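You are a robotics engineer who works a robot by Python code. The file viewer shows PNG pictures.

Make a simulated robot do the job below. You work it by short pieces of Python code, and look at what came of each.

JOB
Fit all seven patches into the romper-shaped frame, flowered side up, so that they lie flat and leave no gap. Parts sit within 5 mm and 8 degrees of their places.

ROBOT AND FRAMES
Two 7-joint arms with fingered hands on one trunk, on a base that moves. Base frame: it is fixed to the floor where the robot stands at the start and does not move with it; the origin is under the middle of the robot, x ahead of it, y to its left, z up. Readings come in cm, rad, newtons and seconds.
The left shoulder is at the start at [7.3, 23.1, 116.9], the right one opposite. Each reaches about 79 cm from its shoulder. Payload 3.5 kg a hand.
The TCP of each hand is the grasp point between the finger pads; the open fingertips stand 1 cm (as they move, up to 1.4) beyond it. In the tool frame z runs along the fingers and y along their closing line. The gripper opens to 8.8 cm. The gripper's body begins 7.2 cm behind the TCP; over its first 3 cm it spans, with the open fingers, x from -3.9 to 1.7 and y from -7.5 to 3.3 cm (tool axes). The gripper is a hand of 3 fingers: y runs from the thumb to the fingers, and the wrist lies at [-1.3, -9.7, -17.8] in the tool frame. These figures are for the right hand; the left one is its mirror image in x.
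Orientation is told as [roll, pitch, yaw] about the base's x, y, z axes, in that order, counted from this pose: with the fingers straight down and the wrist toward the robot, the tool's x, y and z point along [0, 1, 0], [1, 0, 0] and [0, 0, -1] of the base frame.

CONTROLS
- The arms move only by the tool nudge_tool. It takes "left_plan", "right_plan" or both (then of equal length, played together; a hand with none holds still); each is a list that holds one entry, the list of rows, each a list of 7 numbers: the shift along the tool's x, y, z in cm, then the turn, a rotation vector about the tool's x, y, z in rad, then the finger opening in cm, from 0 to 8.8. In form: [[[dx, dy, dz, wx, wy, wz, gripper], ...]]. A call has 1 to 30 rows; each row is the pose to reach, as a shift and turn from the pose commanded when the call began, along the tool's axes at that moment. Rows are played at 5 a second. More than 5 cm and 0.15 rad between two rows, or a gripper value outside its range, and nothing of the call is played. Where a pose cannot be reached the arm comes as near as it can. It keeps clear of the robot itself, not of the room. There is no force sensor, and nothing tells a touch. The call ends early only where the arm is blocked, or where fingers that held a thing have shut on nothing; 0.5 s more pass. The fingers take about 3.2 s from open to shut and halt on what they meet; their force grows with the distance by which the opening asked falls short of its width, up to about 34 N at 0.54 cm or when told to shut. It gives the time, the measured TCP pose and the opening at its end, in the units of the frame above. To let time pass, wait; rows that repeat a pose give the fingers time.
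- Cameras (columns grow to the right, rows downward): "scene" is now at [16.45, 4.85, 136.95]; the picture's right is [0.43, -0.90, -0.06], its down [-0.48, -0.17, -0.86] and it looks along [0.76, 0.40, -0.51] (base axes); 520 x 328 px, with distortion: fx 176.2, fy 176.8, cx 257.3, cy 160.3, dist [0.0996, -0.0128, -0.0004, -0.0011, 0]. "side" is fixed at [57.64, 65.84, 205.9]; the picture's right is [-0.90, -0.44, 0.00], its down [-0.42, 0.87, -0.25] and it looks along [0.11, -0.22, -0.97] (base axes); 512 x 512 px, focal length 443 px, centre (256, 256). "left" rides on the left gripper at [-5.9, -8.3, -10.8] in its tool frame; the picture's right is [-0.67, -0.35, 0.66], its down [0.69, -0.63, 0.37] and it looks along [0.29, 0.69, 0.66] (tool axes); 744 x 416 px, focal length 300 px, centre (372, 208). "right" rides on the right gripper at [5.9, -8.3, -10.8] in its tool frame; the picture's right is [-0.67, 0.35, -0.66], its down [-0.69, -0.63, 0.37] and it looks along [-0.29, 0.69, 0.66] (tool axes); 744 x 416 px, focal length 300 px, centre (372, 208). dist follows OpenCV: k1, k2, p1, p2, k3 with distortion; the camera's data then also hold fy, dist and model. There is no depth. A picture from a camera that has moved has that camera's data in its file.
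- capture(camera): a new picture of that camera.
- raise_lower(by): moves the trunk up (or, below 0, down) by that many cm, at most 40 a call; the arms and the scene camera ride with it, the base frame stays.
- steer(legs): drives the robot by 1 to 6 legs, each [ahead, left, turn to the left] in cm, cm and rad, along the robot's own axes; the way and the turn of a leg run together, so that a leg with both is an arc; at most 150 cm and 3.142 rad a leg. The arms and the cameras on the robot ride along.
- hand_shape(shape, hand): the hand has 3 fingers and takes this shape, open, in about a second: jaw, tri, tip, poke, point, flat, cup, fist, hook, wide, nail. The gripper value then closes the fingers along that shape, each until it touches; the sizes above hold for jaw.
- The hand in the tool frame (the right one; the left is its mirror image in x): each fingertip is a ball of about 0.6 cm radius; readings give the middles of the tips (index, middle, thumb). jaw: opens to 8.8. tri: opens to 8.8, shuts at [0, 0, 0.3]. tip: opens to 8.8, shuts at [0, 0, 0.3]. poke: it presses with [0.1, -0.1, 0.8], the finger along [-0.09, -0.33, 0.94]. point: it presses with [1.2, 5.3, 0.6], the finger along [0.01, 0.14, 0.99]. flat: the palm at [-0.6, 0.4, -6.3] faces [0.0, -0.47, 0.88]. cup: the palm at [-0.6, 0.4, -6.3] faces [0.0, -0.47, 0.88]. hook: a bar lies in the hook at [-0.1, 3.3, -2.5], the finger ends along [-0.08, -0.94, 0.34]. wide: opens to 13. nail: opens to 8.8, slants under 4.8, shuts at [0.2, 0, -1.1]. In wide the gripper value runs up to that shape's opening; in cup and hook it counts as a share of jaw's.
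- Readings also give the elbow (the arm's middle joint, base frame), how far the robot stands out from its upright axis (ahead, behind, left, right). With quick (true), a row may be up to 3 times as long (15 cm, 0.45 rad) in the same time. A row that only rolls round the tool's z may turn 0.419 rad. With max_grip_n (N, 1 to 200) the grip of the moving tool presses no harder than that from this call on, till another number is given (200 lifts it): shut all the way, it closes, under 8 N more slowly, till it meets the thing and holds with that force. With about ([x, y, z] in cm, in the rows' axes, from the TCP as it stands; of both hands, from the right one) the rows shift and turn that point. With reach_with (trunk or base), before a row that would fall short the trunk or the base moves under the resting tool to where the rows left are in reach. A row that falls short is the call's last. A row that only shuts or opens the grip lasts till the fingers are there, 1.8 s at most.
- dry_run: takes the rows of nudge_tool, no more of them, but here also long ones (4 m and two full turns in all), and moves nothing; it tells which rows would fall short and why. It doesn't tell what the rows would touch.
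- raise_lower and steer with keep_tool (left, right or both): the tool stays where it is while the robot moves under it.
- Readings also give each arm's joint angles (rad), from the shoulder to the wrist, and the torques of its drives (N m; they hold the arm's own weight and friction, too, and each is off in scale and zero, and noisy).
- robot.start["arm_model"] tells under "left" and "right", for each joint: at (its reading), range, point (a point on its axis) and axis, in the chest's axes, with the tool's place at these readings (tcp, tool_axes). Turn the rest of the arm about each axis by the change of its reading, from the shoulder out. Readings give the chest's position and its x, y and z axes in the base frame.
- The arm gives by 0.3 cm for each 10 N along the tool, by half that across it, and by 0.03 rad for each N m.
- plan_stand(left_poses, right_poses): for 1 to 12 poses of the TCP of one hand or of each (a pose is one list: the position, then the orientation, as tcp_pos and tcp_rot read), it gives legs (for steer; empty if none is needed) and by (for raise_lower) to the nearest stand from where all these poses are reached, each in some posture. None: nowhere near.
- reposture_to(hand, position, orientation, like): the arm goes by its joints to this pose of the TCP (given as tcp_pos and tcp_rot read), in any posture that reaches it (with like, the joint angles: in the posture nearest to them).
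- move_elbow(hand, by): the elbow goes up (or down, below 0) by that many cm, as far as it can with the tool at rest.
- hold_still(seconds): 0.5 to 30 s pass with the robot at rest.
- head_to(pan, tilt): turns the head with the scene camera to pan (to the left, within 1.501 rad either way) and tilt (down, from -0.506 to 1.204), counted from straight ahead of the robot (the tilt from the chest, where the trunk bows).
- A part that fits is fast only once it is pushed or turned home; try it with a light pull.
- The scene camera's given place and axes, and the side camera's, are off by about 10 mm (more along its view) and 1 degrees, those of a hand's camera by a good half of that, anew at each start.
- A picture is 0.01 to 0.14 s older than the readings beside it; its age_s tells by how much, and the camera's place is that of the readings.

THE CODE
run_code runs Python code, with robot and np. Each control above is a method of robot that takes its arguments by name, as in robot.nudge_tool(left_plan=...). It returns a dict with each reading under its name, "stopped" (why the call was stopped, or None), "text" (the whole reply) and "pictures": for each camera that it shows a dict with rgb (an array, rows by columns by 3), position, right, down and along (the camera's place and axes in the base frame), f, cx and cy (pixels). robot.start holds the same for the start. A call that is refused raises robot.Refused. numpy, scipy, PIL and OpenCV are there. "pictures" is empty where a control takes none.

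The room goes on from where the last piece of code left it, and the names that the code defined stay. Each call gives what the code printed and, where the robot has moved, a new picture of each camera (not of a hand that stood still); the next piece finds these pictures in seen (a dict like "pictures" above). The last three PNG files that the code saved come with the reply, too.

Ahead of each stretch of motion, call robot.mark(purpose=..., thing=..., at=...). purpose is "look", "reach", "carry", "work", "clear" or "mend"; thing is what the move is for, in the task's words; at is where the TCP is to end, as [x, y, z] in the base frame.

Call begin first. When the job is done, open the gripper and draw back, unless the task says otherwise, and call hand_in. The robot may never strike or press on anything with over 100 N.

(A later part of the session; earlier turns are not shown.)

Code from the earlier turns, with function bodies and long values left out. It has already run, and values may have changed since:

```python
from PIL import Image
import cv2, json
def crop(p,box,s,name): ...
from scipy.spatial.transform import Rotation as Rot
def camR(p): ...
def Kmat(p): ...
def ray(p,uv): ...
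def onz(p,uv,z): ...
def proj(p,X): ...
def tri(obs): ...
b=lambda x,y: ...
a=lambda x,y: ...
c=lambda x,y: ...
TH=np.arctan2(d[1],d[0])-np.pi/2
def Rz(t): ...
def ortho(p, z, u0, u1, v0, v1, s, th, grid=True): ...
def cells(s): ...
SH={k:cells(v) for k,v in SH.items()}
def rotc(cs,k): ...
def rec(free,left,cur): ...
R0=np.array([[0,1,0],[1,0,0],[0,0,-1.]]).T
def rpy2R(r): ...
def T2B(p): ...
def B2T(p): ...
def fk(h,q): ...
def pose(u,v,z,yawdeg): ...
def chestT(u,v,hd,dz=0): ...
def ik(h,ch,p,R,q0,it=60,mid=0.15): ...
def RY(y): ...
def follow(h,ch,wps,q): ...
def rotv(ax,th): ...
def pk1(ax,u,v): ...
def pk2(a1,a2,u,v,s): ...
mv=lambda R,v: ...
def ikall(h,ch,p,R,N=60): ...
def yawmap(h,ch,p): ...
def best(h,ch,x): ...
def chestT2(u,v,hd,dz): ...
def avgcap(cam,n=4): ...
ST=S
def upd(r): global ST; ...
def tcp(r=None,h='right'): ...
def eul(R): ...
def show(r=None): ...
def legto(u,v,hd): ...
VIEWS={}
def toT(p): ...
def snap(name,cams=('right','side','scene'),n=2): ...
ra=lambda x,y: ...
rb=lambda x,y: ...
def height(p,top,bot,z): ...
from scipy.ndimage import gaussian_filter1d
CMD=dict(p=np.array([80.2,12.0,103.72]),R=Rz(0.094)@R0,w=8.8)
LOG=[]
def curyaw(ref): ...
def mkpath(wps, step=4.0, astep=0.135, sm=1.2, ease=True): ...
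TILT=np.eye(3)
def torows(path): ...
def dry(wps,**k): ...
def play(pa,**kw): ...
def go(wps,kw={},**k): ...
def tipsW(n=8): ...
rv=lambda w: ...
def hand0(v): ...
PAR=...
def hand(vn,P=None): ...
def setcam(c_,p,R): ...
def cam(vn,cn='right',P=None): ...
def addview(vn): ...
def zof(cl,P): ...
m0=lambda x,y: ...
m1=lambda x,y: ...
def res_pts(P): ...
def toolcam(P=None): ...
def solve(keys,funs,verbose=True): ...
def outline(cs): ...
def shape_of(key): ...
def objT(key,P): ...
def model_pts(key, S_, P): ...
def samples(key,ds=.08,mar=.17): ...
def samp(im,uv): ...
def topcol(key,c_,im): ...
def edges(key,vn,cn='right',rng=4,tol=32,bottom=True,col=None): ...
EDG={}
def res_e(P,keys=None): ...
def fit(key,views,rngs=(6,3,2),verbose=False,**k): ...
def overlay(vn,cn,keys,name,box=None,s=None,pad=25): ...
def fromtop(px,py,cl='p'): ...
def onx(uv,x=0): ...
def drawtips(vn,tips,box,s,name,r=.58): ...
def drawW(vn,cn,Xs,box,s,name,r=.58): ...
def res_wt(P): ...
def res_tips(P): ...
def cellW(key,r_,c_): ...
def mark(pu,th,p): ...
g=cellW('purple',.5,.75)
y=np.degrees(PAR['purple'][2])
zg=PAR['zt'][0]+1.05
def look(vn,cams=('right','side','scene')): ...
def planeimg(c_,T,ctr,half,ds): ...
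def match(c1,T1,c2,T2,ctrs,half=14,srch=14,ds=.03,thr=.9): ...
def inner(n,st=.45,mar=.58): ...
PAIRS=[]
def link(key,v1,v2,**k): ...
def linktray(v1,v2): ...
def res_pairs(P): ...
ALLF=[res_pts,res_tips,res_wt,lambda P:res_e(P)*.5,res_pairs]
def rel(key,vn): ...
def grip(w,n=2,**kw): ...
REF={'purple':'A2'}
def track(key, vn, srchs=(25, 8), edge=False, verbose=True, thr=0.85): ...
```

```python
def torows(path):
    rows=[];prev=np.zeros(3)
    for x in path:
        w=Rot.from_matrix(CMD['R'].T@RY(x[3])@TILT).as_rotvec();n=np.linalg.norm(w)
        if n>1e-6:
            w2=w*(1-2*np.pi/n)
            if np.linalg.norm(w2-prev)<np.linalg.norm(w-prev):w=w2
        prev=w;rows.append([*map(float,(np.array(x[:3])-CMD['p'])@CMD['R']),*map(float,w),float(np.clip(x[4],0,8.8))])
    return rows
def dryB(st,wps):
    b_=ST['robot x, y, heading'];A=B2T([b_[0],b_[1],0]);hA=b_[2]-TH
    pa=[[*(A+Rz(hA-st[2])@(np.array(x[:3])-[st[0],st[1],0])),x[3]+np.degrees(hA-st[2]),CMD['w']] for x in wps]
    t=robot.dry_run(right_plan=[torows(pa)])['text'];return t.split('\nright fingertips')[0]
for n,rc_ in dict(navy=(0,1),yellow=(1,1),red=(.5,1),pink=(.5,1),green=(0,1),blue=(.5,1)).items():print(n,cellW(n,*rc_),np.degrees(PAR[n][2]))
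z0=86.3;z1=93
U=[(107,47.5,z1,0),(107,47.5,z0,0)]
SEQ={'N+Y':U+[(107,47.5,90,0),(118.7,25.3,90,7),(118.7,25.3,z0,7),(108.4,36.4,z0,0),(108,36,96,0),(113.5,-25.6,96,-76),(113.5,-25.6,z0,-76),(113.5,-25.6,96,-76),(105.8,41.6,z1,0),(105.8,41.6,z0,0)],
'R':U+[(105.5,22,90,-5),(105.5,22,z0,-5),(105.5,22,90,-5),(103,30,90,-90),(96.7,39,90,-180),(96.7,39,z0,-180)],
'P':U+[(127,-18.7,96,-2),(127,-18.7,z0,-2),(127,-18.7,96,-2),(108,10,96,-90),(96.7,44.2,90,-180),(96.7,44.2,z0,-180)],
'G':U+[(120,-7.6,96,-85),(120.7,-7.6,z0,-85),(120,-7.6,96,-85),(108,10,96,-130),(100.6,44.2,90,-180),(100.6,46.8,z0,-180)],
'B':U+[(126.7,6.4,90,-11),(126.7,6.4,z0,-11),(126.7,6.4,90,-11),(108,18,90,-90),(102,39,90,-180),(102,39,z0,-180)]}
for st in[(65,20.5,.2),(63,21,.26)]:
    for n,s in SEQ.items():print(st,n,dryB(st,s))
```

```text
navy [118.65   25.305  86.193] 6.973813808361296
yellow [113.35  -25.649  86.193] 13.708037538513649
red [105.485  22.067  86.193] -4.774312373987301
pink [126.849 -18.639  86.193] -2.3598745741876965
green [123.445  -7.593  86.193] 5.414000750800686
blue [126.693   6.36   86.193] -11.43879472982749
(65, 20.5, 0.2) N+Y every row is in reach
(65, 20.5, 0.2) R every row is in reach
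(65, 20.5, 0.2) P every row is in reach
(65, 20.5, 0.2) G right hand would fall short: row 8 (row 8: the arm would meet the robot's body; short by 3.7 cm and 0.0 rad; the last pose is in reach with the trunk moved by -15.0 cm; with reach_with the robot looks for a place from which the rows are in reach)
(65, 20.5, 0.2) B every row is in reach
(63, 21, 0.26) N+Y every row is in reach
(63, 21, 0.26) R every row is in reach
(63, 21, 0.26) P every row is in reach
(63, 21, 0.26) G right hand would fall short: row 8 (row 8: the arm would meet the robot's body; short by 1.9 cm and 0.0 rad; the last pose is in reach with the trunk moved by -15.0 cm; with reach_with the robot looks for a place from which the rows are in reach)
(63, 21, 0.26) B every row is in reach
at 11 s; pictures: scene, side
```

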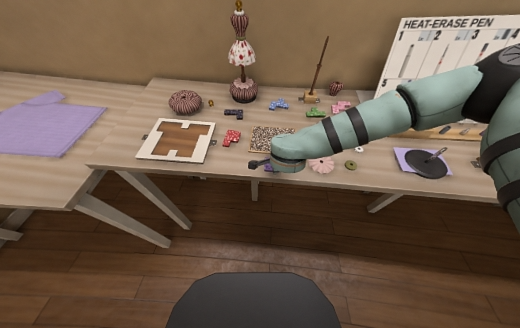

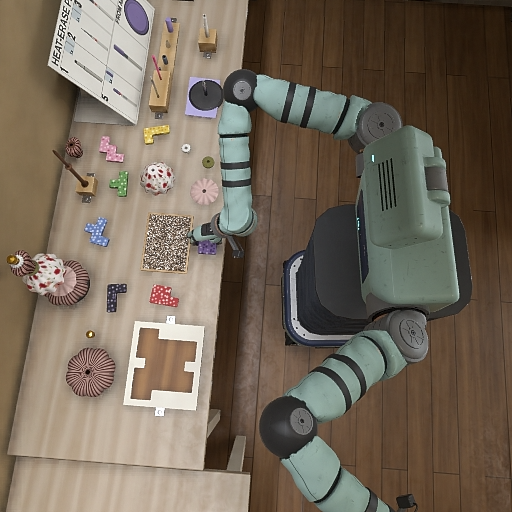

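```python
SEQ['G2']=U+[(122,-7.6,96,5),(122,-7.6,z0,5),(122,-7.6,96,5),(110,10,96,-30),(100.6,45.5,90,-90),(100.6,45.5,z0,-90)]
for st in[(65,23,.26),(66,24,.3),(67,22,.3),(68,24,.22)]:
    for n,s in SEQ.items():print(st,n,dryB(st,s)[:170])
```

```text
(65, 23, 0.26) N+Y every row is in reach
(65, 23, 0.26) R every row is in reach
(65, 23, 0.26) P every row is in reach
(65, 23, 0.26) G every row is in reach
(65, 23, 0.26) B every row is in reach
(65, 23, 0.26) G2 right hand would fall short: row 7, 8 (row 7: the arm would meet the robot's body; short by 3.4 cm and 0.105 rad; no clear posture reaches the last pose from here; it doe
(66, 24, 0.3) N+Y every row is in reach
(66, 24, 0.3) R every row is in reach
(66, 24, 0.3) P every row is in reach
(66, 24, 0.3) G every row is in reach
(66, 24, 0.3) B every row is in reach
(66, 24, 0.3) G2 right hand would fall short: row 7 (row 7: the arm would meet the robot's body; short by 3.1 cm and 0.087 rad; another posture of the arm reaches the last pose; with reac
(67, 22, 0.3) N+Y every row is in reach
(67, 22, 0.3) R every row is in reach
(67, 22, 0.3) P every row is in reach
(67, 22, 0.3) G every row is in reach
(67, 22, 0.3) B every row is in reach
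(67, 22, 0.3) G2 right hand would fall short: row 7, 8 (row 7: the arm would meet the robot's body; short by 6.4 cm and 0.192 rad; no clear posture reaches the last pose from here; it doe
(68, 24, 0.22) N+Y every row is in reach
(68, 24, 0.22) R every row is in reach
(68, 24, 0.22) P every row is in reach
(68, 24, 0.22) G every row is in reach
(68, 24, 0.22) B every row is in reach
(68, 24, 0.22) G2 right hand would fall short: row 7, 8 (row 7: the arm would meet the robot's body; short by 5.7 cm and 0.175 rad; no clear posture reaches the last pose from here; it doe
at 11 s; pictures: scene, side
```

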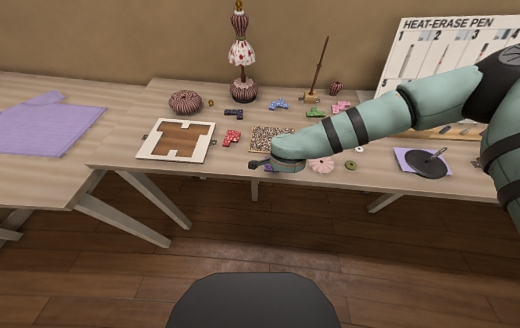

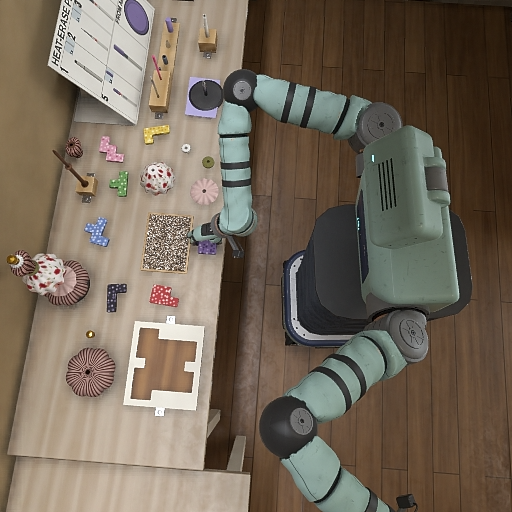

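```python
SEQ['G2']=U+[(122,-7.6,96,5),(122,-7.6,z0,5),(122,-7.6,96,5),(110,10,96,-30),(102,38,89,-90),(100.6,45.5,88,-90),(100.6,45.5,86.7,-90)]
for st in[(66,28,.3),(64,28,.3),(66,30,.25),(65,26,.36),(63,27,.36),(68,32,.2)]:
    print(st)
    for n,s in SEQ.items():
        t=dryB(st,s)
        if not t.startswith('every'):print('   ',n,t[:170])
```

```text
(66, 28, 0.3)
    N+Y right hand would fall short: row 8, 11 (row 8: joint 3, 4 at its end (1 is at the shoulder); short by 38.0 cm and 0.82 rad; another posture of the arm reaches the last po
    R right hand would fall short: row 3, 5 (row 3: joint 4 at its end (1 is at the shoulder); short by 0.8 cm and 0.0 rad; another posture of the arm reaches the last pose; wi
    P right hand would fall short: row 3 (row 3: joint 7 at its end (1 is at the shoulder); short by 1.0 cm and 0.0 rad; another posture of the arm reaches the last pose; with 
    G2 right hand would fall short: row 6 (row 6: joint 3, 4 at its end (1 is at the shoulder); short by 3.2 cm and 0.087 rad; another posture of the arm reaches the last pose; 
(64, 28, 0.3)
    P right hand would fall short: row 3, 5 (row 3: joint 7 at its end (1 is at the shoulder); short by 1.4 cm and 0.0 rad; another posture of the arm reaches the last pose; wi
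(66, 30, 0.25)
    R right hand would fall short: row 3, 5 (row 3: joint 3, 4 at its end (1 is at the shoulder); short by 0.6 cm and 0.0 rad; another posture of the arm reaches the last pose;
    P right hand would fall short: row 3, 4, 5 (row 3: joint 7 at its end (1 is at the shoulder); short by 2.3 cm and 0.0 rad; another posture of the arm reaches the last pose;
    G2 right hand would fall short: row 6 (row 6: joint 3, 4 at its end (1 is at the shoulder); short by 1.0 cm and 0.017 rad; another posture of the arm reaches the last pose; 
(65, 26, 0.36)
    N+Y right hand would fall short: row 8, 11 (row 8: joint 3, 4 at its end (1 is at the shoulder); short by 35.7 cm and 0.768 rad; another posture of the arm reaches the last p
    G2 right hand would fall short: row 6 (row 6: joint 3, 4 at its end (1 is at the shoulder); short by 3.2 cm and 0.087 rad; another posture of the arm reaches the last pose; 
(63, 27, 0.36)
    P right hand would fall short: row 3, 5 (row 3: joint 7 at its end (1 is at the shoulder); short by 1.2 cm and 0.0 rad; another posture of the arm reaches the last pose; wi
(68, 32, 0.2)
    N+Y right hand would fall short: row 8, 11 (row 8: joint 3, 4 at its end (1 is at the shoulder); short by 44.1 cm and 0.942 rad; another posture of the arm reaches the last p
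    R right hand would fall short: row 3, 4, 5, 6 (row 3: joint 3, 4 at its end (1 is at the shoulder); short by 2.9 cm and 0.017 rad; another posture of the arm reaches the la
    P right hand would fall short: row 3, 4, 5 (row 3: joint 7 at its end (1 is at the shoulder); short by 3.2 cm and 0.0 rad; another posture of the arm reaches the last pose;
    G2 right hand would fall short: row 6, 7, 8 (row 6: joint 3, 4 at its end (1 is at the shoulder); short by 3.4 cm and 0.087 rad; another posture of the arm reaches the last
at 11 s; pictures: scene, side
```

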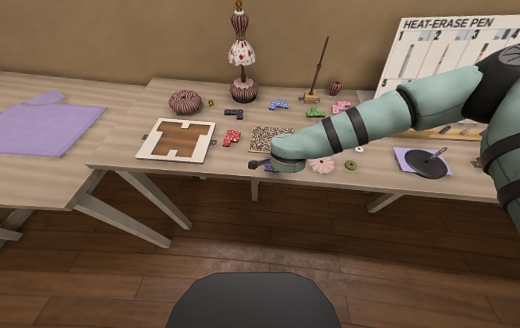

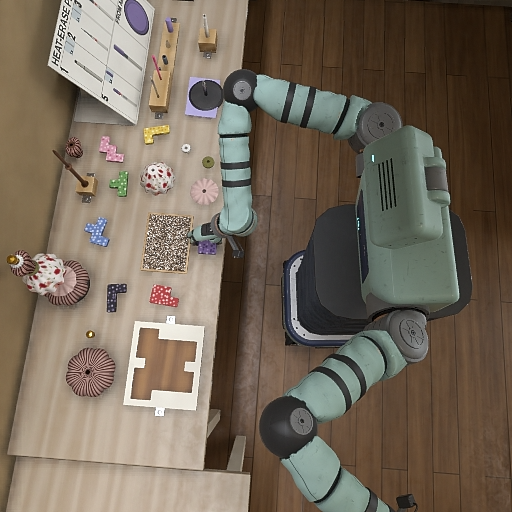

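```python
def inhand(key,vn):
    t,R=objT(key,PAR);p,Rh=hand(vn);return Rh.T@(t-p),Rh.T@R
def setpose(key,t,R):
    yaw=np.arctan2(R[1,0]-R[0,1],R[0,0]+R[1,1]);w=Rot.from_matrix(R@Rz(-yaw)).as_rotvec();PAR[key]=np.array([0,0,yaw,0,w[0],w[1]]);d=t-objT(key,PAR)[0];PAR[key][[0,1,3]]=d
def carryover(key,v1,v2):
    t,R=inhand(key,v1);p,Rh=hand(v2);setpose(key,p+Rh@t,Rh@R)
def stepto(u,v_,hd,pu,th):
    b0=ST['robot x, y, heading'];lg,at=legto(u,v_,hd);robot.mark(purpose=pu,thing=th,at=at);upd(robot.steer(legs=[lg]));b1=ST['robot x, y, heading'];d=b1[2]-b0[2]
    CMD['p']=B2T([b1[0],b1[1],0])+Rz(d)@(CMD['p']-B2T([b0[0],b0[1],0]));CMD['R']=Rz(d)@CMD['R'];CMD['yaw']+=np.degrees(d);show();print(CMD)
x=(*CMD['p'][:2],91.3,CMD['yaw'],4.4)
mark('carry','purple patch',x);go([x],step=1.8)
look('A5',('right',));carryover('purple:t','A4','A5');m=track('purple:t','A5');rel('purple:t','A5')
if m is not None and len(m)>30:
    stepto(65,23,.26,'carry','purple patch')
    look('B0');carryover('purple:t','A5','B0');track('purple:t','B0');rel('purple:t','B0')
```

```text
t 12.0 tcp [94.44  7.64 91.37] [-0.06  0.29  2.75] w 4.58 q [1.845, 0.792, -1.787, 2.049, -2.637, 1.445, -1.639] base [46.27  9.39] 0.094 chest [40.65, 26.53, 114.76] 
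  tips [[0.46, 2.72, 0.29], [-0.86, 2.77, 0.29], [0.06, -3.12, 0.24]] tq [13.02, 3.64, 3.81, -0.87, -0.41, -0.32, -0.06]
  cmd [94.561  7.632 91.3    2.628  4.4  ] err [-0.12  0.01  0.07] [-0.07  0.28  0.13]
purple:t [95.594  9.732] yaw 1.46 (np.float64(5.166), array([ 0.91, -0.12])) n 83 med px 0.08
tips in piece axes [[1.51, -1.51, -0.25], [1.59, -2.83, -0.23], [-4.32, -2.04, -0.15]] tcp [-1.198 -2.026  0.068] rot [-0.99  0.47  1.28]
STOPPED stopped in leg 1: the held thing left the tool; the commanded pose is now the measured one
t 14.4 tcp [104.6   18.13  91.15] [-0.29  0.74  7.17] w 4.19 q [1.845, 0.787, -1.787, 2.04, -2.632, 1.443, -1.642] base [55.61 15.54] 0.167 chest [47.31, 36.74, 114.84] 
  tips [[0.46, 2.72, 0.29], [-0.85, 2.77, 0.43], [-0.02, -2.75, 0.3]] tq [13.72, 4.73, 3.95, -0.2, -0.47, -0.14, -0.1]
{'p': array([103.9  ,  17.314,  91.3  ]), 'R': array([[-0.119,  0.993,  0.   ],
       [ 0.993,  0.119,  0.   ],
       [ 0.   ,  0.   , -1.   ]]), 'w': np.float64(4.4), 'yaw': np.float64(6.810315883260984)}
too few 3
tips in piece axes [[1.51, -1.51, -0.25], [1.59, -2.82, -0.37], [-3.95, -2.11, -0.21]] tcp [-1.198 -2.026  0.068] rot [-0.99  0.47  1.28]
at 14 s; pictures: scene, right, left, side
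```

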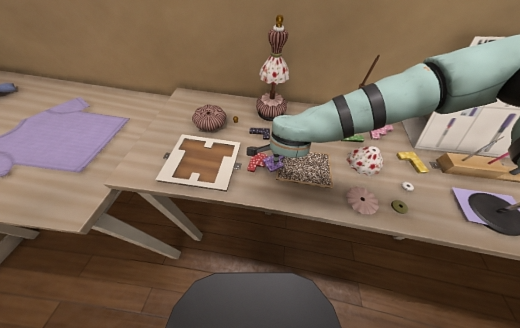

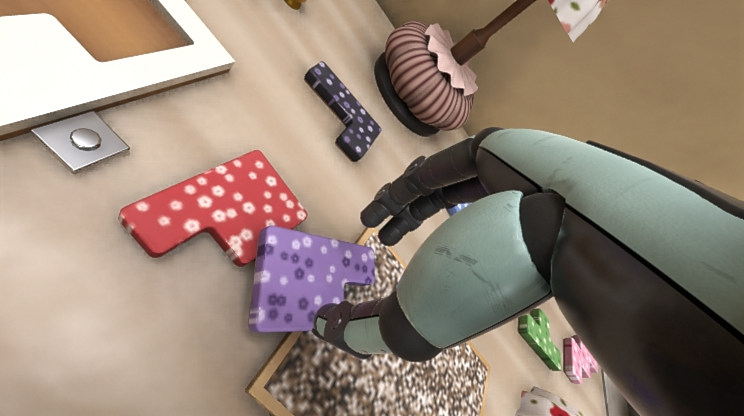

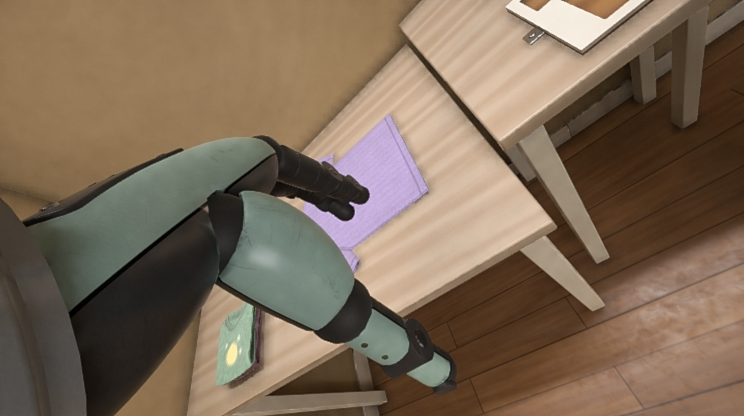

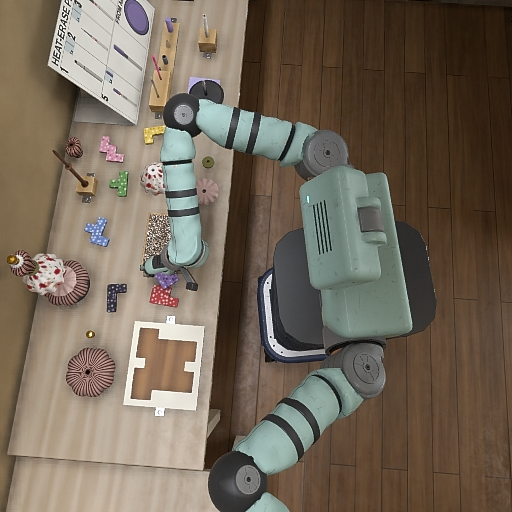

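```python
mark('mend','purple patch',tcp()[0])
upd(robot.hold_still(seconds=0.5));show()
look('B1');rc=VIEWS['B1']['right']
crop(rc,(200,140,440,400),4,'a.png')
Image.fromarray(ortho(cam('B1'),86.6,97,113,10,30,55,0)).save('b.png')
a5=VIEWS['A5']['right'];drawtips('A5',VIEWS['A5']['st']['right_fingertips'],(250,160,450,380),5,'c.png',r=.55)
```

```text
t 14.9 tcp [104.27  17.98  91.32] [-0.11  0.34  7.17] w 4.19 q [1.845, 0.787, -1.787, 2.042, -2.635, 1.443, -1.641] base [55.6  15.53] 0.167 chest [47.14, 36.32, 114.71] 
  tips [[0.46, 2.72, 0.29], [-0.85, 2.77, 0.43], [-0.02, -2.75, 0.3]] tq [12.99, 3.7, 4.22, -0.68, -0.31, -0.28, -0.16]
at 15 s; pictures: scene, right, left, side, a.png, b.png, c.png
```

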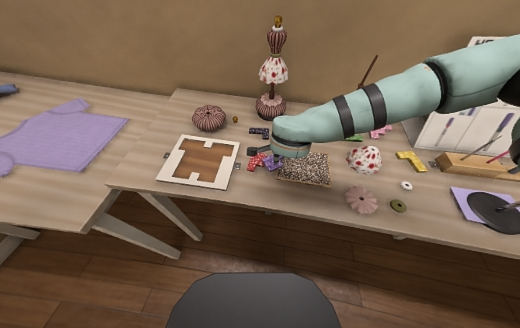

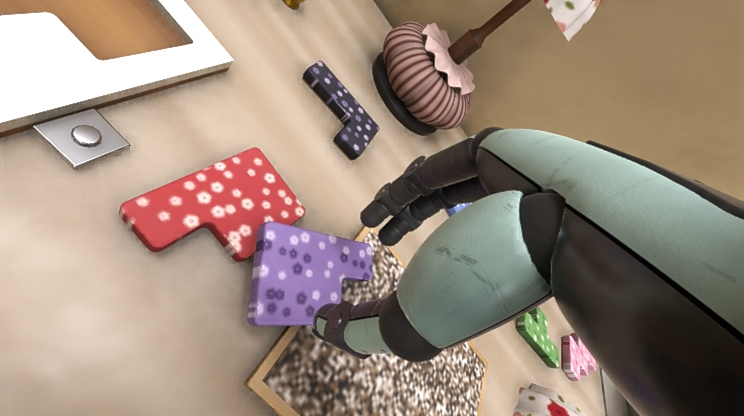

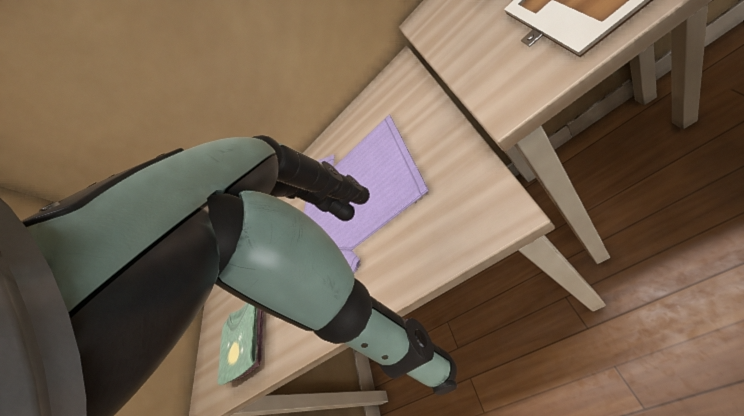

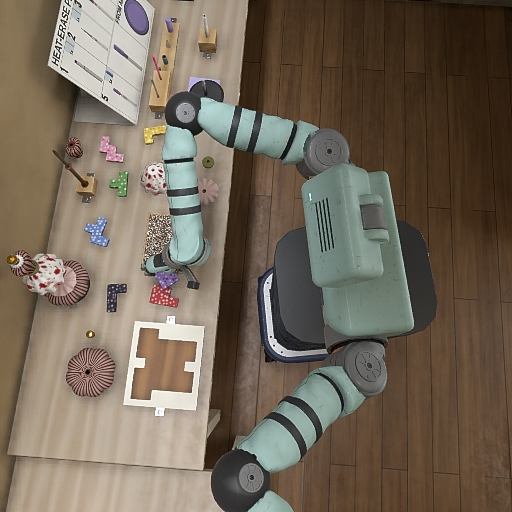

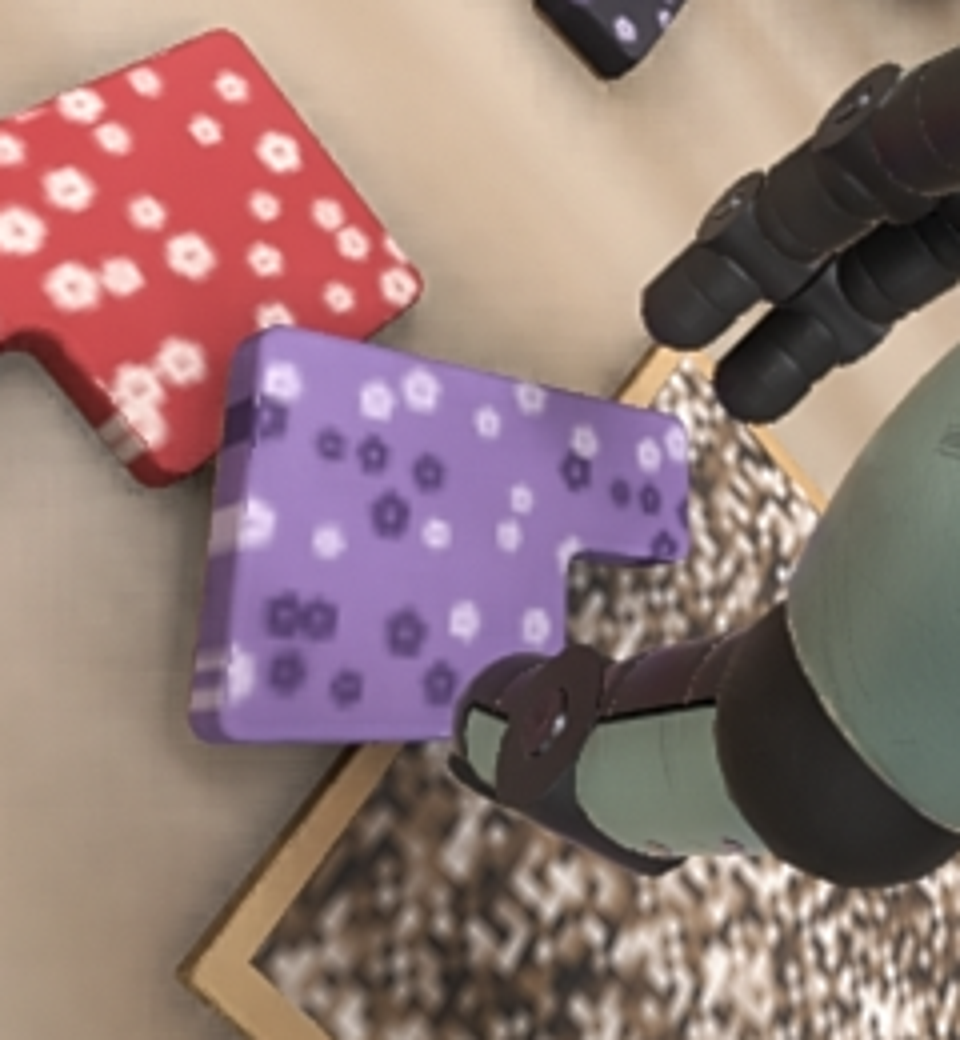

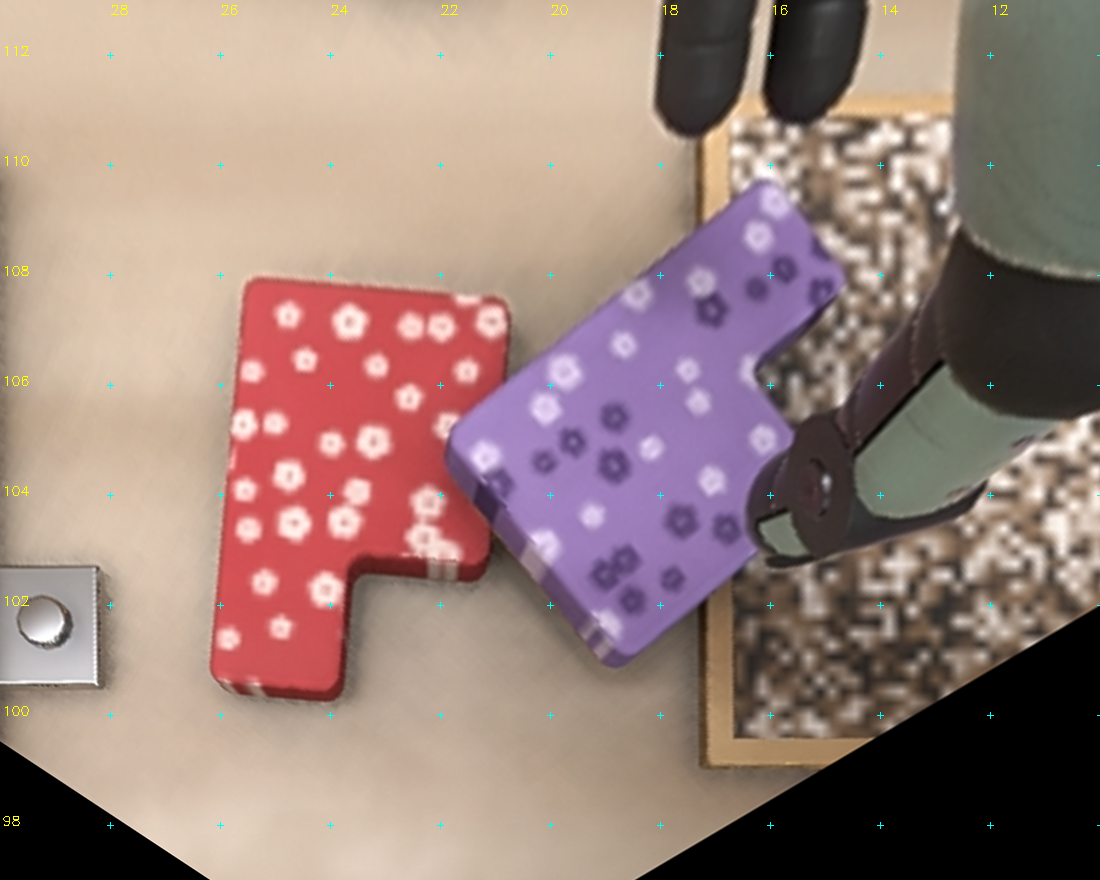

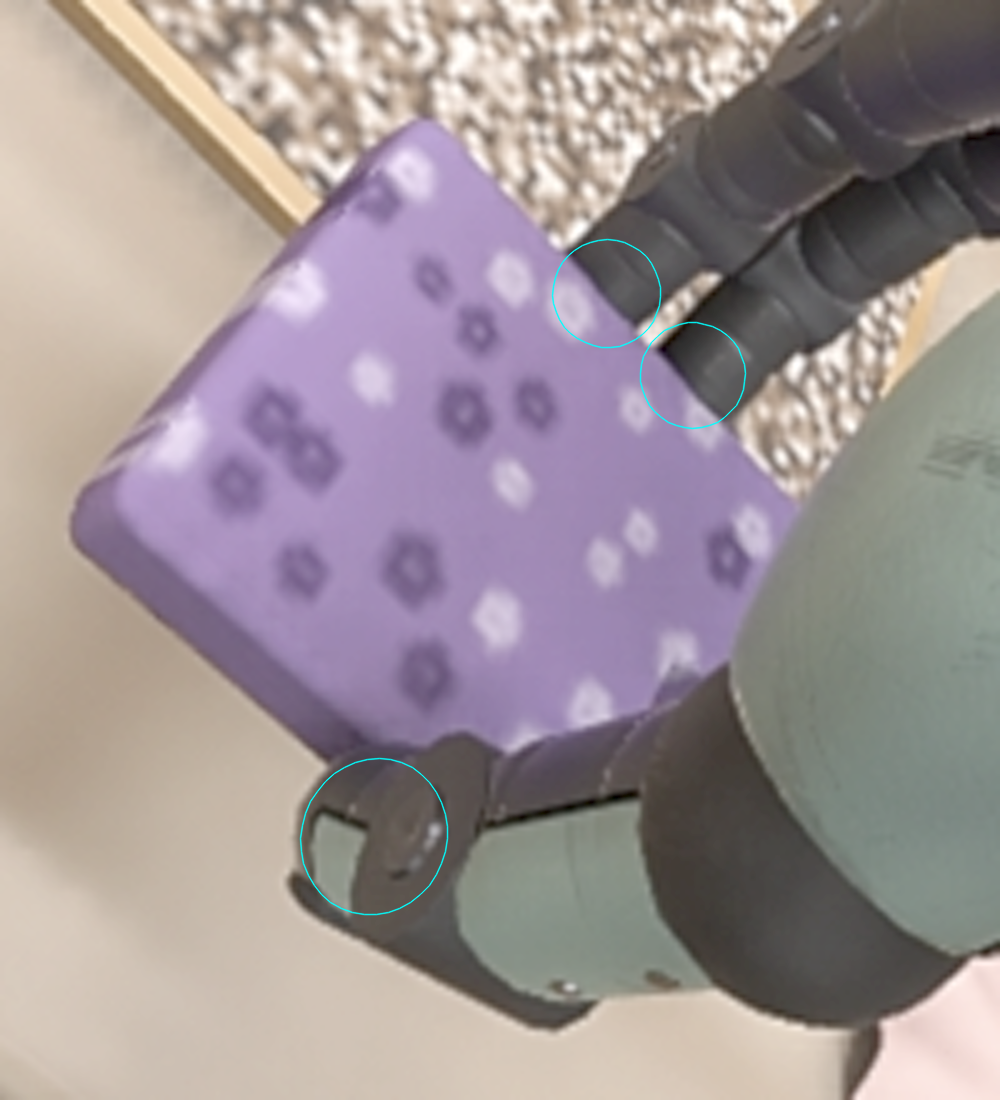

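```python
PAR['red:t']=PAR['red'].copy();REF['red']='A0';track('red:t','B1');print(PAR['red'])
linktray('A2','B1');link('navy','B1','A0',thr=.85)
fit('navy',[('B1','right')],(3,2));fit('frame',[('B1','right')],(4,2))
solve(['he','side','zt','th','hf','ht','v_A0','v_A1','v_A2','v_A3','v_B1','c','g','gf','bw','frame']+list(SH),ALLF)
PAR['purple:t']=np.array([104.6,20.1,np.radians(40),.75,.12,0]);track('purple:t','B1',(30,15,8));overlay('B1','right',['purple:t','navy'],'a.png',pad=30)
track('red:t','B1');print(PAR['red'])
PAR['purple:b']=np.r_[PAR['purple'],0,0,0];track('purple:b','A3')
A_=VIEWS['A5']['right']['rgb'].mean(2);B_=VIEWS['B1']['right']['rgb'].mean(2)
crop((255*(np.dstack([A_,B_,B_])/255)**.5).astype(np.uint8),(290,130,520,380),4,'b.png')
```

```text
red:t [106.946  24.531] yaw -5.02  n 98 med px 0.17
[106.996  24.548  -0.083]
tray A2 B1 4 [-0.061 -0.073] [0.01  0.021]
link navy B1 A0 28 [0.071 0.03 ] [0.046 0.024]
navy [118.289  27.85 ] yaw 7.29  n 87 med px 0.12
frame [108.404  49.371] yaw 0.23  n 136 med px 0.26
he [-0.612  0.862  0.745 -0.01  -0.001 -0.001] +- [0.048 0.049 0.064 0.002 0.002 0.002]
side [ 0.08  -0.184  0.219 -0.009 -0.004 -0.008] +- [0.383 0.245 0.246 0.002 0.003 0.003]
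zt [85.246] +- [0.076]
th [0.962] +- [0.009]
hf [0.935] +- [0.035]
ht [0.451] +- [0.024]
v_A0 [ 0.013 -0.047  0.005  0.    -0.    -0.001] +- [0.036 0.046 0.039 0.001 0.001 0.001]
v_A1 [-0.01   0.011  0.017 -0.001 -0.     0.001] +- [0.029 0.029 0.031 0.001 0.001 0.001]
v_A2 [-0.001  0.005  0.014 -0.001  0.001  0.001] +- [0.03  0.029 0.03  0.001 0.001 0.001]
v_A3 [-0.019  0.013 -0.047  0.001 -0.    -0.001] +- [0.03  0.029 0.032 0.001 0.001 0.001]
v_B1 [ 0.018  0.018  0.011  0.001 -0.    -0.   ] +- [0.041 0.042 0.032 0.001 0.001 0.001]
c [2.599] +- [0.004]
g [0.105] +- [0.005]
gf [0.033] +- [0.01]
bw [1.622] +- [0.015]
frame [108.445  49.432   0.006] +- [0.125 0.083 0.003]
navy [118.322  27.869   0.124] +- [0.099 0.079 0.006]
red [106.987  24.535  -0.084] +- [0.078 0.059 0.004]
purple [95.726  9.652  0.045] +- [0.058 0.048 0.003]
blue [128.431   8.641  -0.2  ] +- [0.108 0.103 0.006]
green [123.145  -4.999   0.093] +- [0.147 0.142 0.026]
pink [128.17  -16.076  -0.042] +- [0.169 0.158 0.02 ]
yellow [115.179 -22.47    0.239] +- [0.155 0.146 0.023]
rms [0.31, 0.65, 0.36, 0.46, 0.16]
purple:t [104.494  20.257] yaw 40.43 (np.float64(0.896), array([ 5.56, -0.49])) n 96 med px 0.04
red:t [106.975  24.56 ] yaw -5.07  n 98 med px 0.17
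[106.987  24.535  -0.084]
purple:b [95.732  9.65 ] yaw 2.61 (np.float64(-0.001), array([ 0.08, -0.03])) n 87 med px 0.07
at 15 s; pictures: a.png, b.png
```

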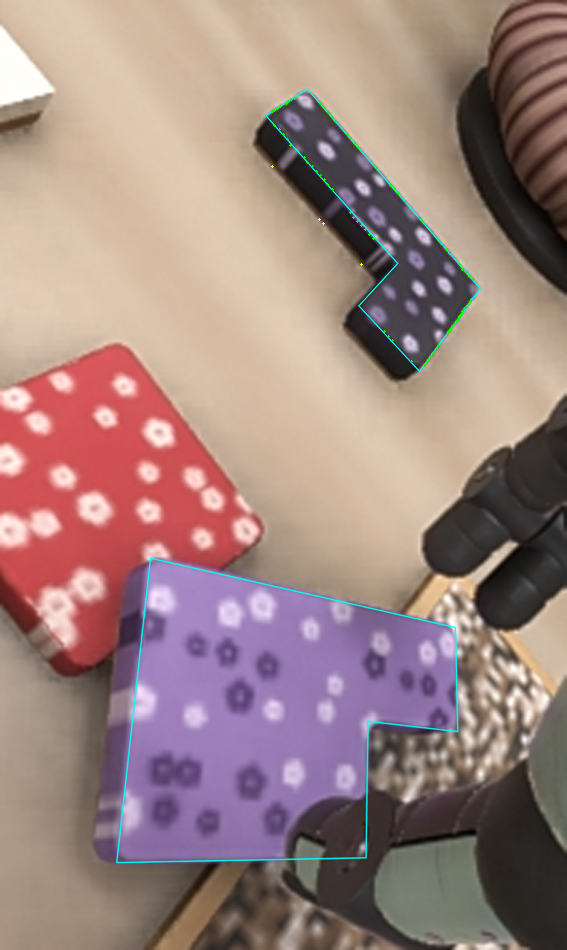

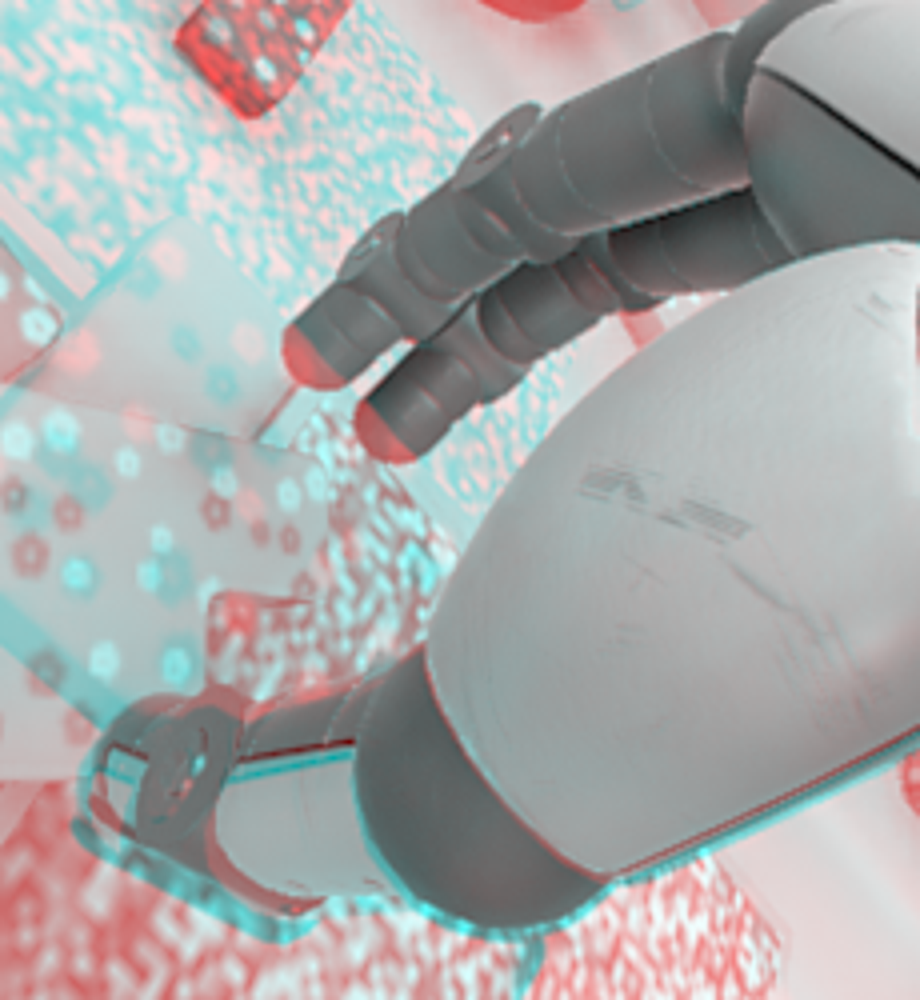

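```python
def RX(x): return rv(np.radians([x[5],x[6],0]))@RY(x[3])
def toX(p,R,w,yref=0):
    M=R@R0.T;yaw=np.degrees(np.arctan2(M[1,0]-M[0,1],M[0,0]+M[1,1]));yaw=(yaw-yref+180)%360-180+yref
    t=np.degrees(Rot.from_matrix(M@Rz(-np.radians(yaw))).as_rotvec());return np.array([*p,yaw,w,t[0],t[1]])
def full(x): return np.r_[x,0,0] if len(x)==5 else np.array(x,float)
def setcmd(x):
    x=full(x);CMD.update(x=x.copy(),p=x[:3].copy(),R=RX(x),yaw=x[3],w=x[4])
def mkpath(wps,step=4.0,astep=0.135,sm=1.2,ease=True):
    Wp=np.array([CMD['x']]+[full(x) for x in wps],float)
    def cost(d): return np.maximum(np.linalg.norm(d[:,:3],axis=1)/step,np.linalg.norm(np.radians(d[:,[3,5,6]]),axis=1)/astep)+1e-7
    s=np.r_[0,np.cumsum(cost(np.diff(Wp,axis=0)))];ss=np.linspace(0,s[-1],600)
    D=np.c_[[np.interp(ss,s,Wp[:,i]) for i in range(7)]].T
    if len(wps)>1:
        E=np.r_[2*D[0]-D[:0:-1],D,2*D[-1]-D[-2::-1]];w=D[:,4];D=gaussian_filter1d(E,min(150,sm/step/(ss[1])),axis=0)[599:1199];D[:,4]=w
    s=np.r_[0,np.cumsum(cost(np.diff(D,axis=0)))];n=1
    while True:
        k=np.arange(n);vv=np.minimum(1,np.minimum(k+1,n-k)*.34) if ease else np.ones(n)
        if vv.sum()>=s[-1]:break
        n+=1
    t=np.cumsum(vv)/vv.sum()*s[-1]
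    return np.c_[[np.interp(t,s,D[:,i]) for i in range(7)]].T
def torows(path):
    rows=[];prev=np.zeros(3)
    for x in path:
        x=full(x);w=Rot.from_matrix(CMD['R'].T@RX(x)).as_rotvec();n=np.linalg.norm(w)
        if n>1e-6:
            w2=w*(1-2*np.pi/n)
            if np.linalg.norm(w2-prev)<np.linalg.norm(w-prev):w=w2
        prev=w;rows.append([*map(float,(x[:3]-CMD['p'])@CMD['R']),*map(float,w),float(np.clip(x[4],0,8.8))])
    return rows
def play(pa,**kw):
    r=upd(robot.nudge_tool(right_plan=[torows(pa)],**kw));setcmd(pa[-1]);x=CMD['x']
    p,R=tcp();LOG.append((dict(CMD),p,R));show();print('  cmd',x,'err',(p-x[:3]).round(2),np.degrees(Rot.from_matrix(R@CMD['R'].T).as_rotvec()).round(2))
    if r['stopped']: raise RuntimeError(r['stopped'])
    return r
def grip(w,n=2,**kw):
    x=CMD['x'].copy();x[4]=w;return play([x]*n,**kw)
def dryB(st,wps):
    b_=ST['robot x, y, heading'];A=B2T([b_[0],b_[1],0]);d=b_[2]-TH-st[2]
    pa=[[*(A+Rz(d)@(x[:3]-[st[0],st[1],0])),x[3]+np.degrees(d),CMD['w'],*(Rz(d)@[x[5],x[6],0])[:2]] for x in [np.r_[x,0,0,0][:7] for x in wps]]
    t=robot.dry_run(right_plan=[torows(pa)])['text'];return t.split('\nright fingertips')[0]
setcmd(toX(*hand('B1'),4.4));print(CMD['x'],(tipsW(4)-CMD['p'])@CMD['R'])
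def graspX(key,r_,c_,yrel,dz,w,yref=0,pitch=0):
    t,R=objT(key,PAR);return toX(cellW(key,r_,c_)+R[:,2]*dz,R@Rz(np.radians(yrel))@rv([0,np.radians(pitch),0])@R0,w,yref)
gx=graspX('purple:t',.5,.75,0,0,6.1);print(gx)
for st in[(55.6,15.53,.167),(65,23,.26),(63,22,.2),(62,24,.15),(64,25,.1)]:
    print(st,dryB(st,[gx+[0,0,3,0,0,0,0],gx,gx+[0,0,3,0,0,0,0],(107,47.5,88,0),(107,47.5,86.6,0)]))
```

```text
[104.356  17.925  91.355   7.125   4.4    -0.127   0.361] [[ 0.501  2.773  0.361]
 [-0.897  2.773  0.463]
 [ 0.002 -2.842  0.348]]
[104.769  17.931  87.095  40.433   6.1     5.562  -0.495]
(55.6, 15.53, 0.167) right hand would fall short: row 4, 5 (row 4: the arm would meet the robot's body; short by 4.2 cm and 0.105 rad; no clear posture reaches the last pose from here; it does with the base 7.1 cm ahead and 7.1 to the left; it does with the tool turned by [0.489, 0.192, 0.0] rad about the base axes; with reach_with the robot looks for a place from which the rows are in reach)
(65, 23, 0.26) right hand would fall short: row 1, 2, 3, 4 (row 1: joint 5 at its end (1 is at the shoulder); short by 6.6 cm and 0.227 rad; another posture of the arm reaches the last pose; with reach_with the robot looks for a place from which the rows are in reach)
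(63, 22, 0.2) right hand would fall short: row 2, 4, 5 (row 2: joint 5 at its end (1 is at the shoulder); short by 1.4 cm and 0.0 rad; another posture of the arm reaches the last pose; with reach_with the robot looks for a place from which the rows are in reach)
(62, 24, 0.15) every row is in reach
(64, 25, 0.1) right hand would fall short: row 4 (row 4: joint 5 at its end (1 is at the shoulder); short by 26.3 cm and 0.628 rad; another posture of the arm reaches the last pose; with reach_with the robot looks for a place from which the rows are in reach)
at 15 s; pictures: scene, side
```

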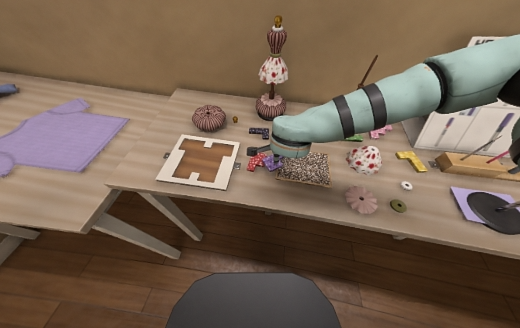

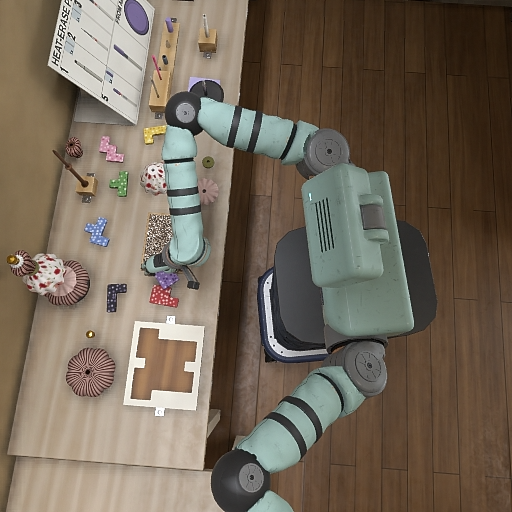

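```python
setcmd(CMD['x']+[-.02,0,-.05,0,0,0,0])
hx=graspX('purple:t',.5,.75,0,1.6,6.1,pitch=-.7)
mark('mend','purple patch',gx)
pa=mkpath([hx],astep=.12);pa[:,4]=np.minimum(6.1,4.4+.5*np.arange(1,len(pa)+1));play(pa)
look('B2');PAR['purple:u']=PAR['purple:t'].copy();track('purple:u','B2');print(PAR['purple:t']);overlay('B2','right',['purple:t','red','fin','fout'],'a.png',box=(0,0,744,416))
```

```text
t 16.8 tcp [104.76  17.86  88.63] [ 3.72 -4.53 40.34] w 6.23 q [1.682, 0.97, -1.792, 2.051, -2.705, 0.827, -1.897] base [55.61 15.54] 0.167 chest [47.18, 36.35, 114.71] 
  tips [[0.49, 3.59, 0.26], [-0.93, 3.57, 0.37], [0.03, -3.75, 0.37]] tq [13.16, 3.42, 4.05, -0.19, -0.27, -0.4, -0.13]
  cmd [104.755  17.776  88.687  40.409   6.1     6.016  -1.028] err [-0.    0.09 -0.06] [-0.25 -0.01  0.08]
purple:u [104.511  20.317] yaw 40.48 (np.float64(0.912), array([ 5.39, -0.44])) n 91 med px 0.07
[104.494  20.257   0.706   0.896   0.097  -0.009]
at 17 s; pictures: scene, right, side, a.png
```

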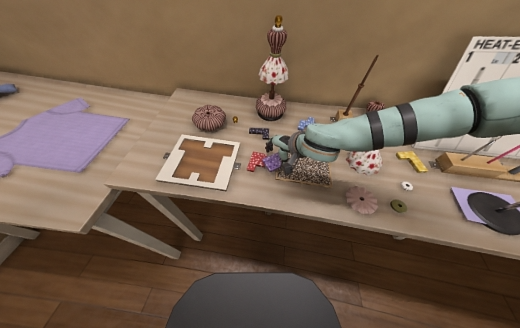

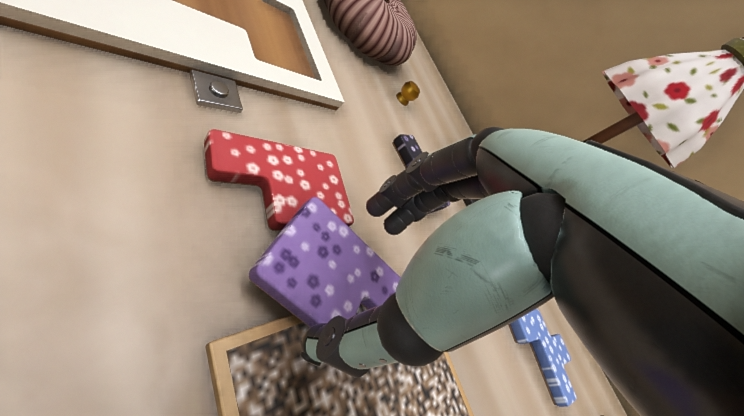

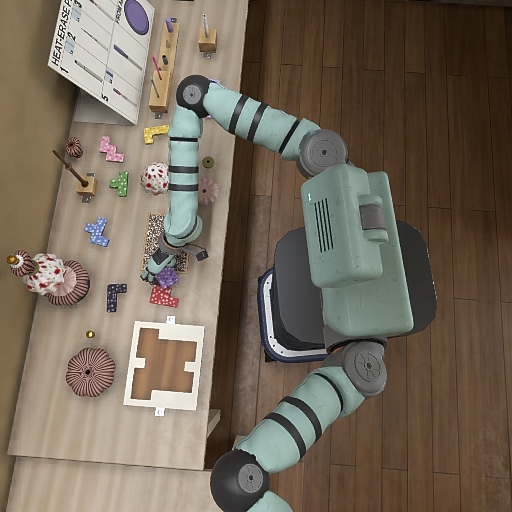

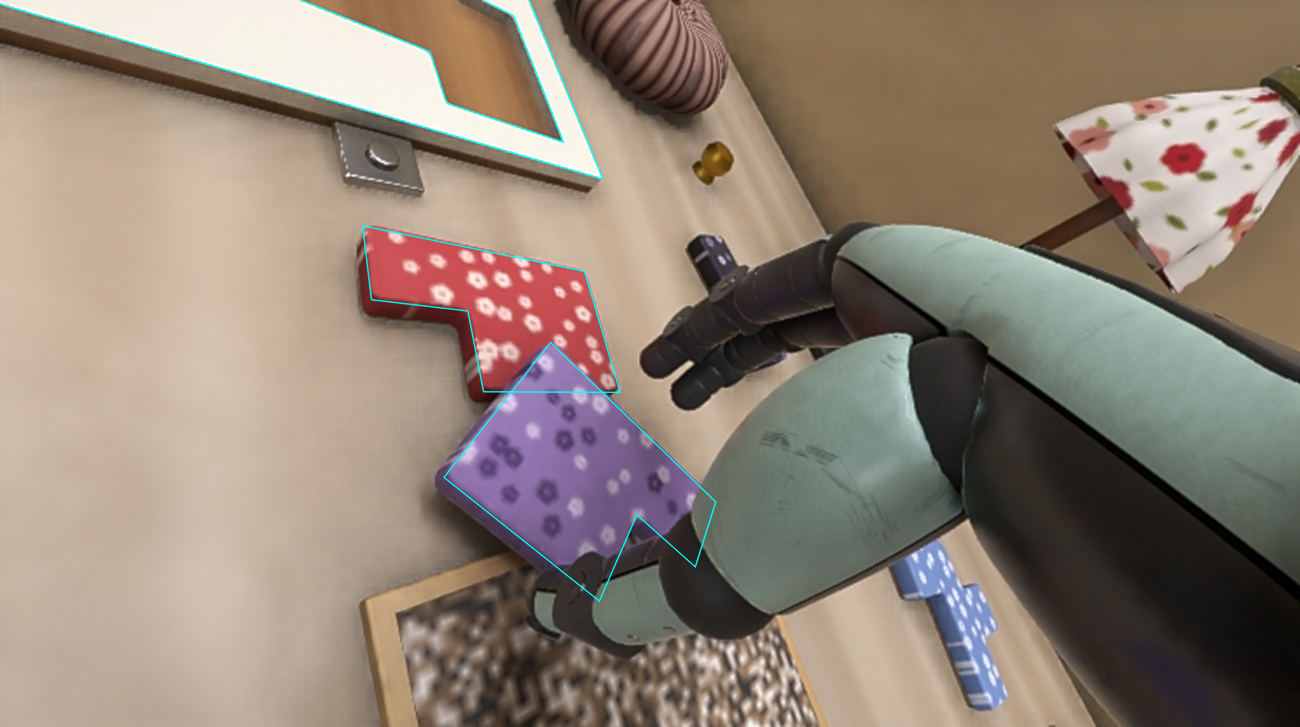

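```python
link('red','B1','B2');link('blue','A2','B2',thr=.85);fit('red',[('B1','right'),('B2','right')],(2,));fit('frame',[('B1','right'),('B2','right')],(2,))
BAV=['A0','A1','A2','A3','B1','B2']
solve(['he','side','zt','th','hf','ht','c','g','gf','bw','frame']+['v_'+k for k in BAV]+list(SH),ALLF,verbose=False);print(PAR['he'],PAR['zt'],PAR['hf'],PAR['th'],PAR['frame'],PAR['v_B2'])
track('purple:t','B2');rel('purple:t','B2')
def corr(vn,x,k=1.):
    # command that brings the real hand to x, given the offset seen in view vn
    return x-k*(toX(*hand(vn),CMD['w'],CMD['yaw'])-CMD['x'])
gx=corr('B2',graspX('purple:t',.5,.75,0,-0.02,6.1,pitch=-.7),.7)
go([gx],step=1.)
look('B3',('right',));track('purple:t','B3');rel('purple:t','B3')
grip(0,3,max_grip_n=10)
look('B4',('right',));track('purple:t','B4');rel('purple:t','B4');overlay('B4','right',['purple:t'],'a.png',pad=50)
```

```text
link red B1 B2 42 [0.007 0.052] [0.004 0.008]
link blue A2 B2 34 [0.096 0.058] [0.031 0.017]
red [107.041  24.593] yaw -4.97  n 208 med px 0.22
frame [108.421  49.433] yaw 0.34  n 397 med px 0.16
[-0.607  0.829  0.72  -0.009 -0.001 -0.001] [85.259] [0.901] [0.963] [108.409  49.499   0.007] [-0.015 -0.029 -0.018  0.002 -0.    -0.   ]
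purple:t [104.476  20.288] yaw 40.56 (np.float64(0.894), array([ 5.57, -0.45])) n 92 med px 0.08
tips in piece axes [[2.37, -1.56, 1.39], [2.35, -2.98, 1.28], [-4.97, -2.01, 1.19]] tcp [-1.22  -2.041  1.603] rot [-0.16 -0.71 -0.09]
t 17.9 tcp [104.67  17.86  87.09] [ 3.72 -4.53 40.23] w 6.23 q [1.641, 0.946, -1.791, 2.028, -2.754, 0.827, -1.88] base [55.61 15.54] 0.167 chest [47.18, 36.36, 114.71] 
  tips [[0.49, 3.59, 0.26], [-0.93, 3.57, 0.37], [0.03, -3.75, 0.37]] tq [12.86, 3.94, 4.16, 0.46, -0.37, -0.34, -0.11]
  cmd [104.681  17.956  87.077  40.517   6.1     6.097  -0.932] err [-0.01 -0.1   0.01] [-0.33 -0.1  -0.15]
purple:t [104.419  20.221] yaw 40.41 (np.float64(1.004), array([ 5.3 , -0.47])) n 84 med px 0.1
tips in piece axes [[2.34, -1.56, -0.24], [2.32, -2.98, -0.35], [-5.0, -2.01, -0.44]] tcp [-1.251 -2.044 -0.024] rot [ 0.03 -0.77 -0.05]
t 19.6 tcp [104.66  17.86  87.09] [ 3.72 -4.53 40.23] w 4.57 q [1.641, 0.946, -1.791, 2.028, -2.754, 0.827, -1.88] base [55.61 15.54] 0.167 chest [47.19, 36.36, 114.71] 
  tips [[0.46, 2.65, 0.19], [-0.89, 2.76, 0.31], [0.06, -3.12, 0.29]] tq [13.29, 3.99, 3.91, 0.22, -0.31, -0.33, -0.09]
  cmd [104.681  17.956  87.077  40.517   0.      6.097  -0.932] err [-0.02 -0.09  0.01] [-0.33 -0.1  -0.15]
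purple:t [104.338  20.12 ] yaw 40.06 (np.float64(1.0), array([ 5.04, -1.09])) n 80 med px 0.11
tips in piece axes [[1.53, -1.54, -0.2], [1.65, -2.89, -0.33], [-4.24, -1.97, -0.35]] tcp [-1.117 -2.017 -0.035] rot [ 0.63 -0.46  0.27]
at 20 s; pictures: scene, right, side, a.png
```

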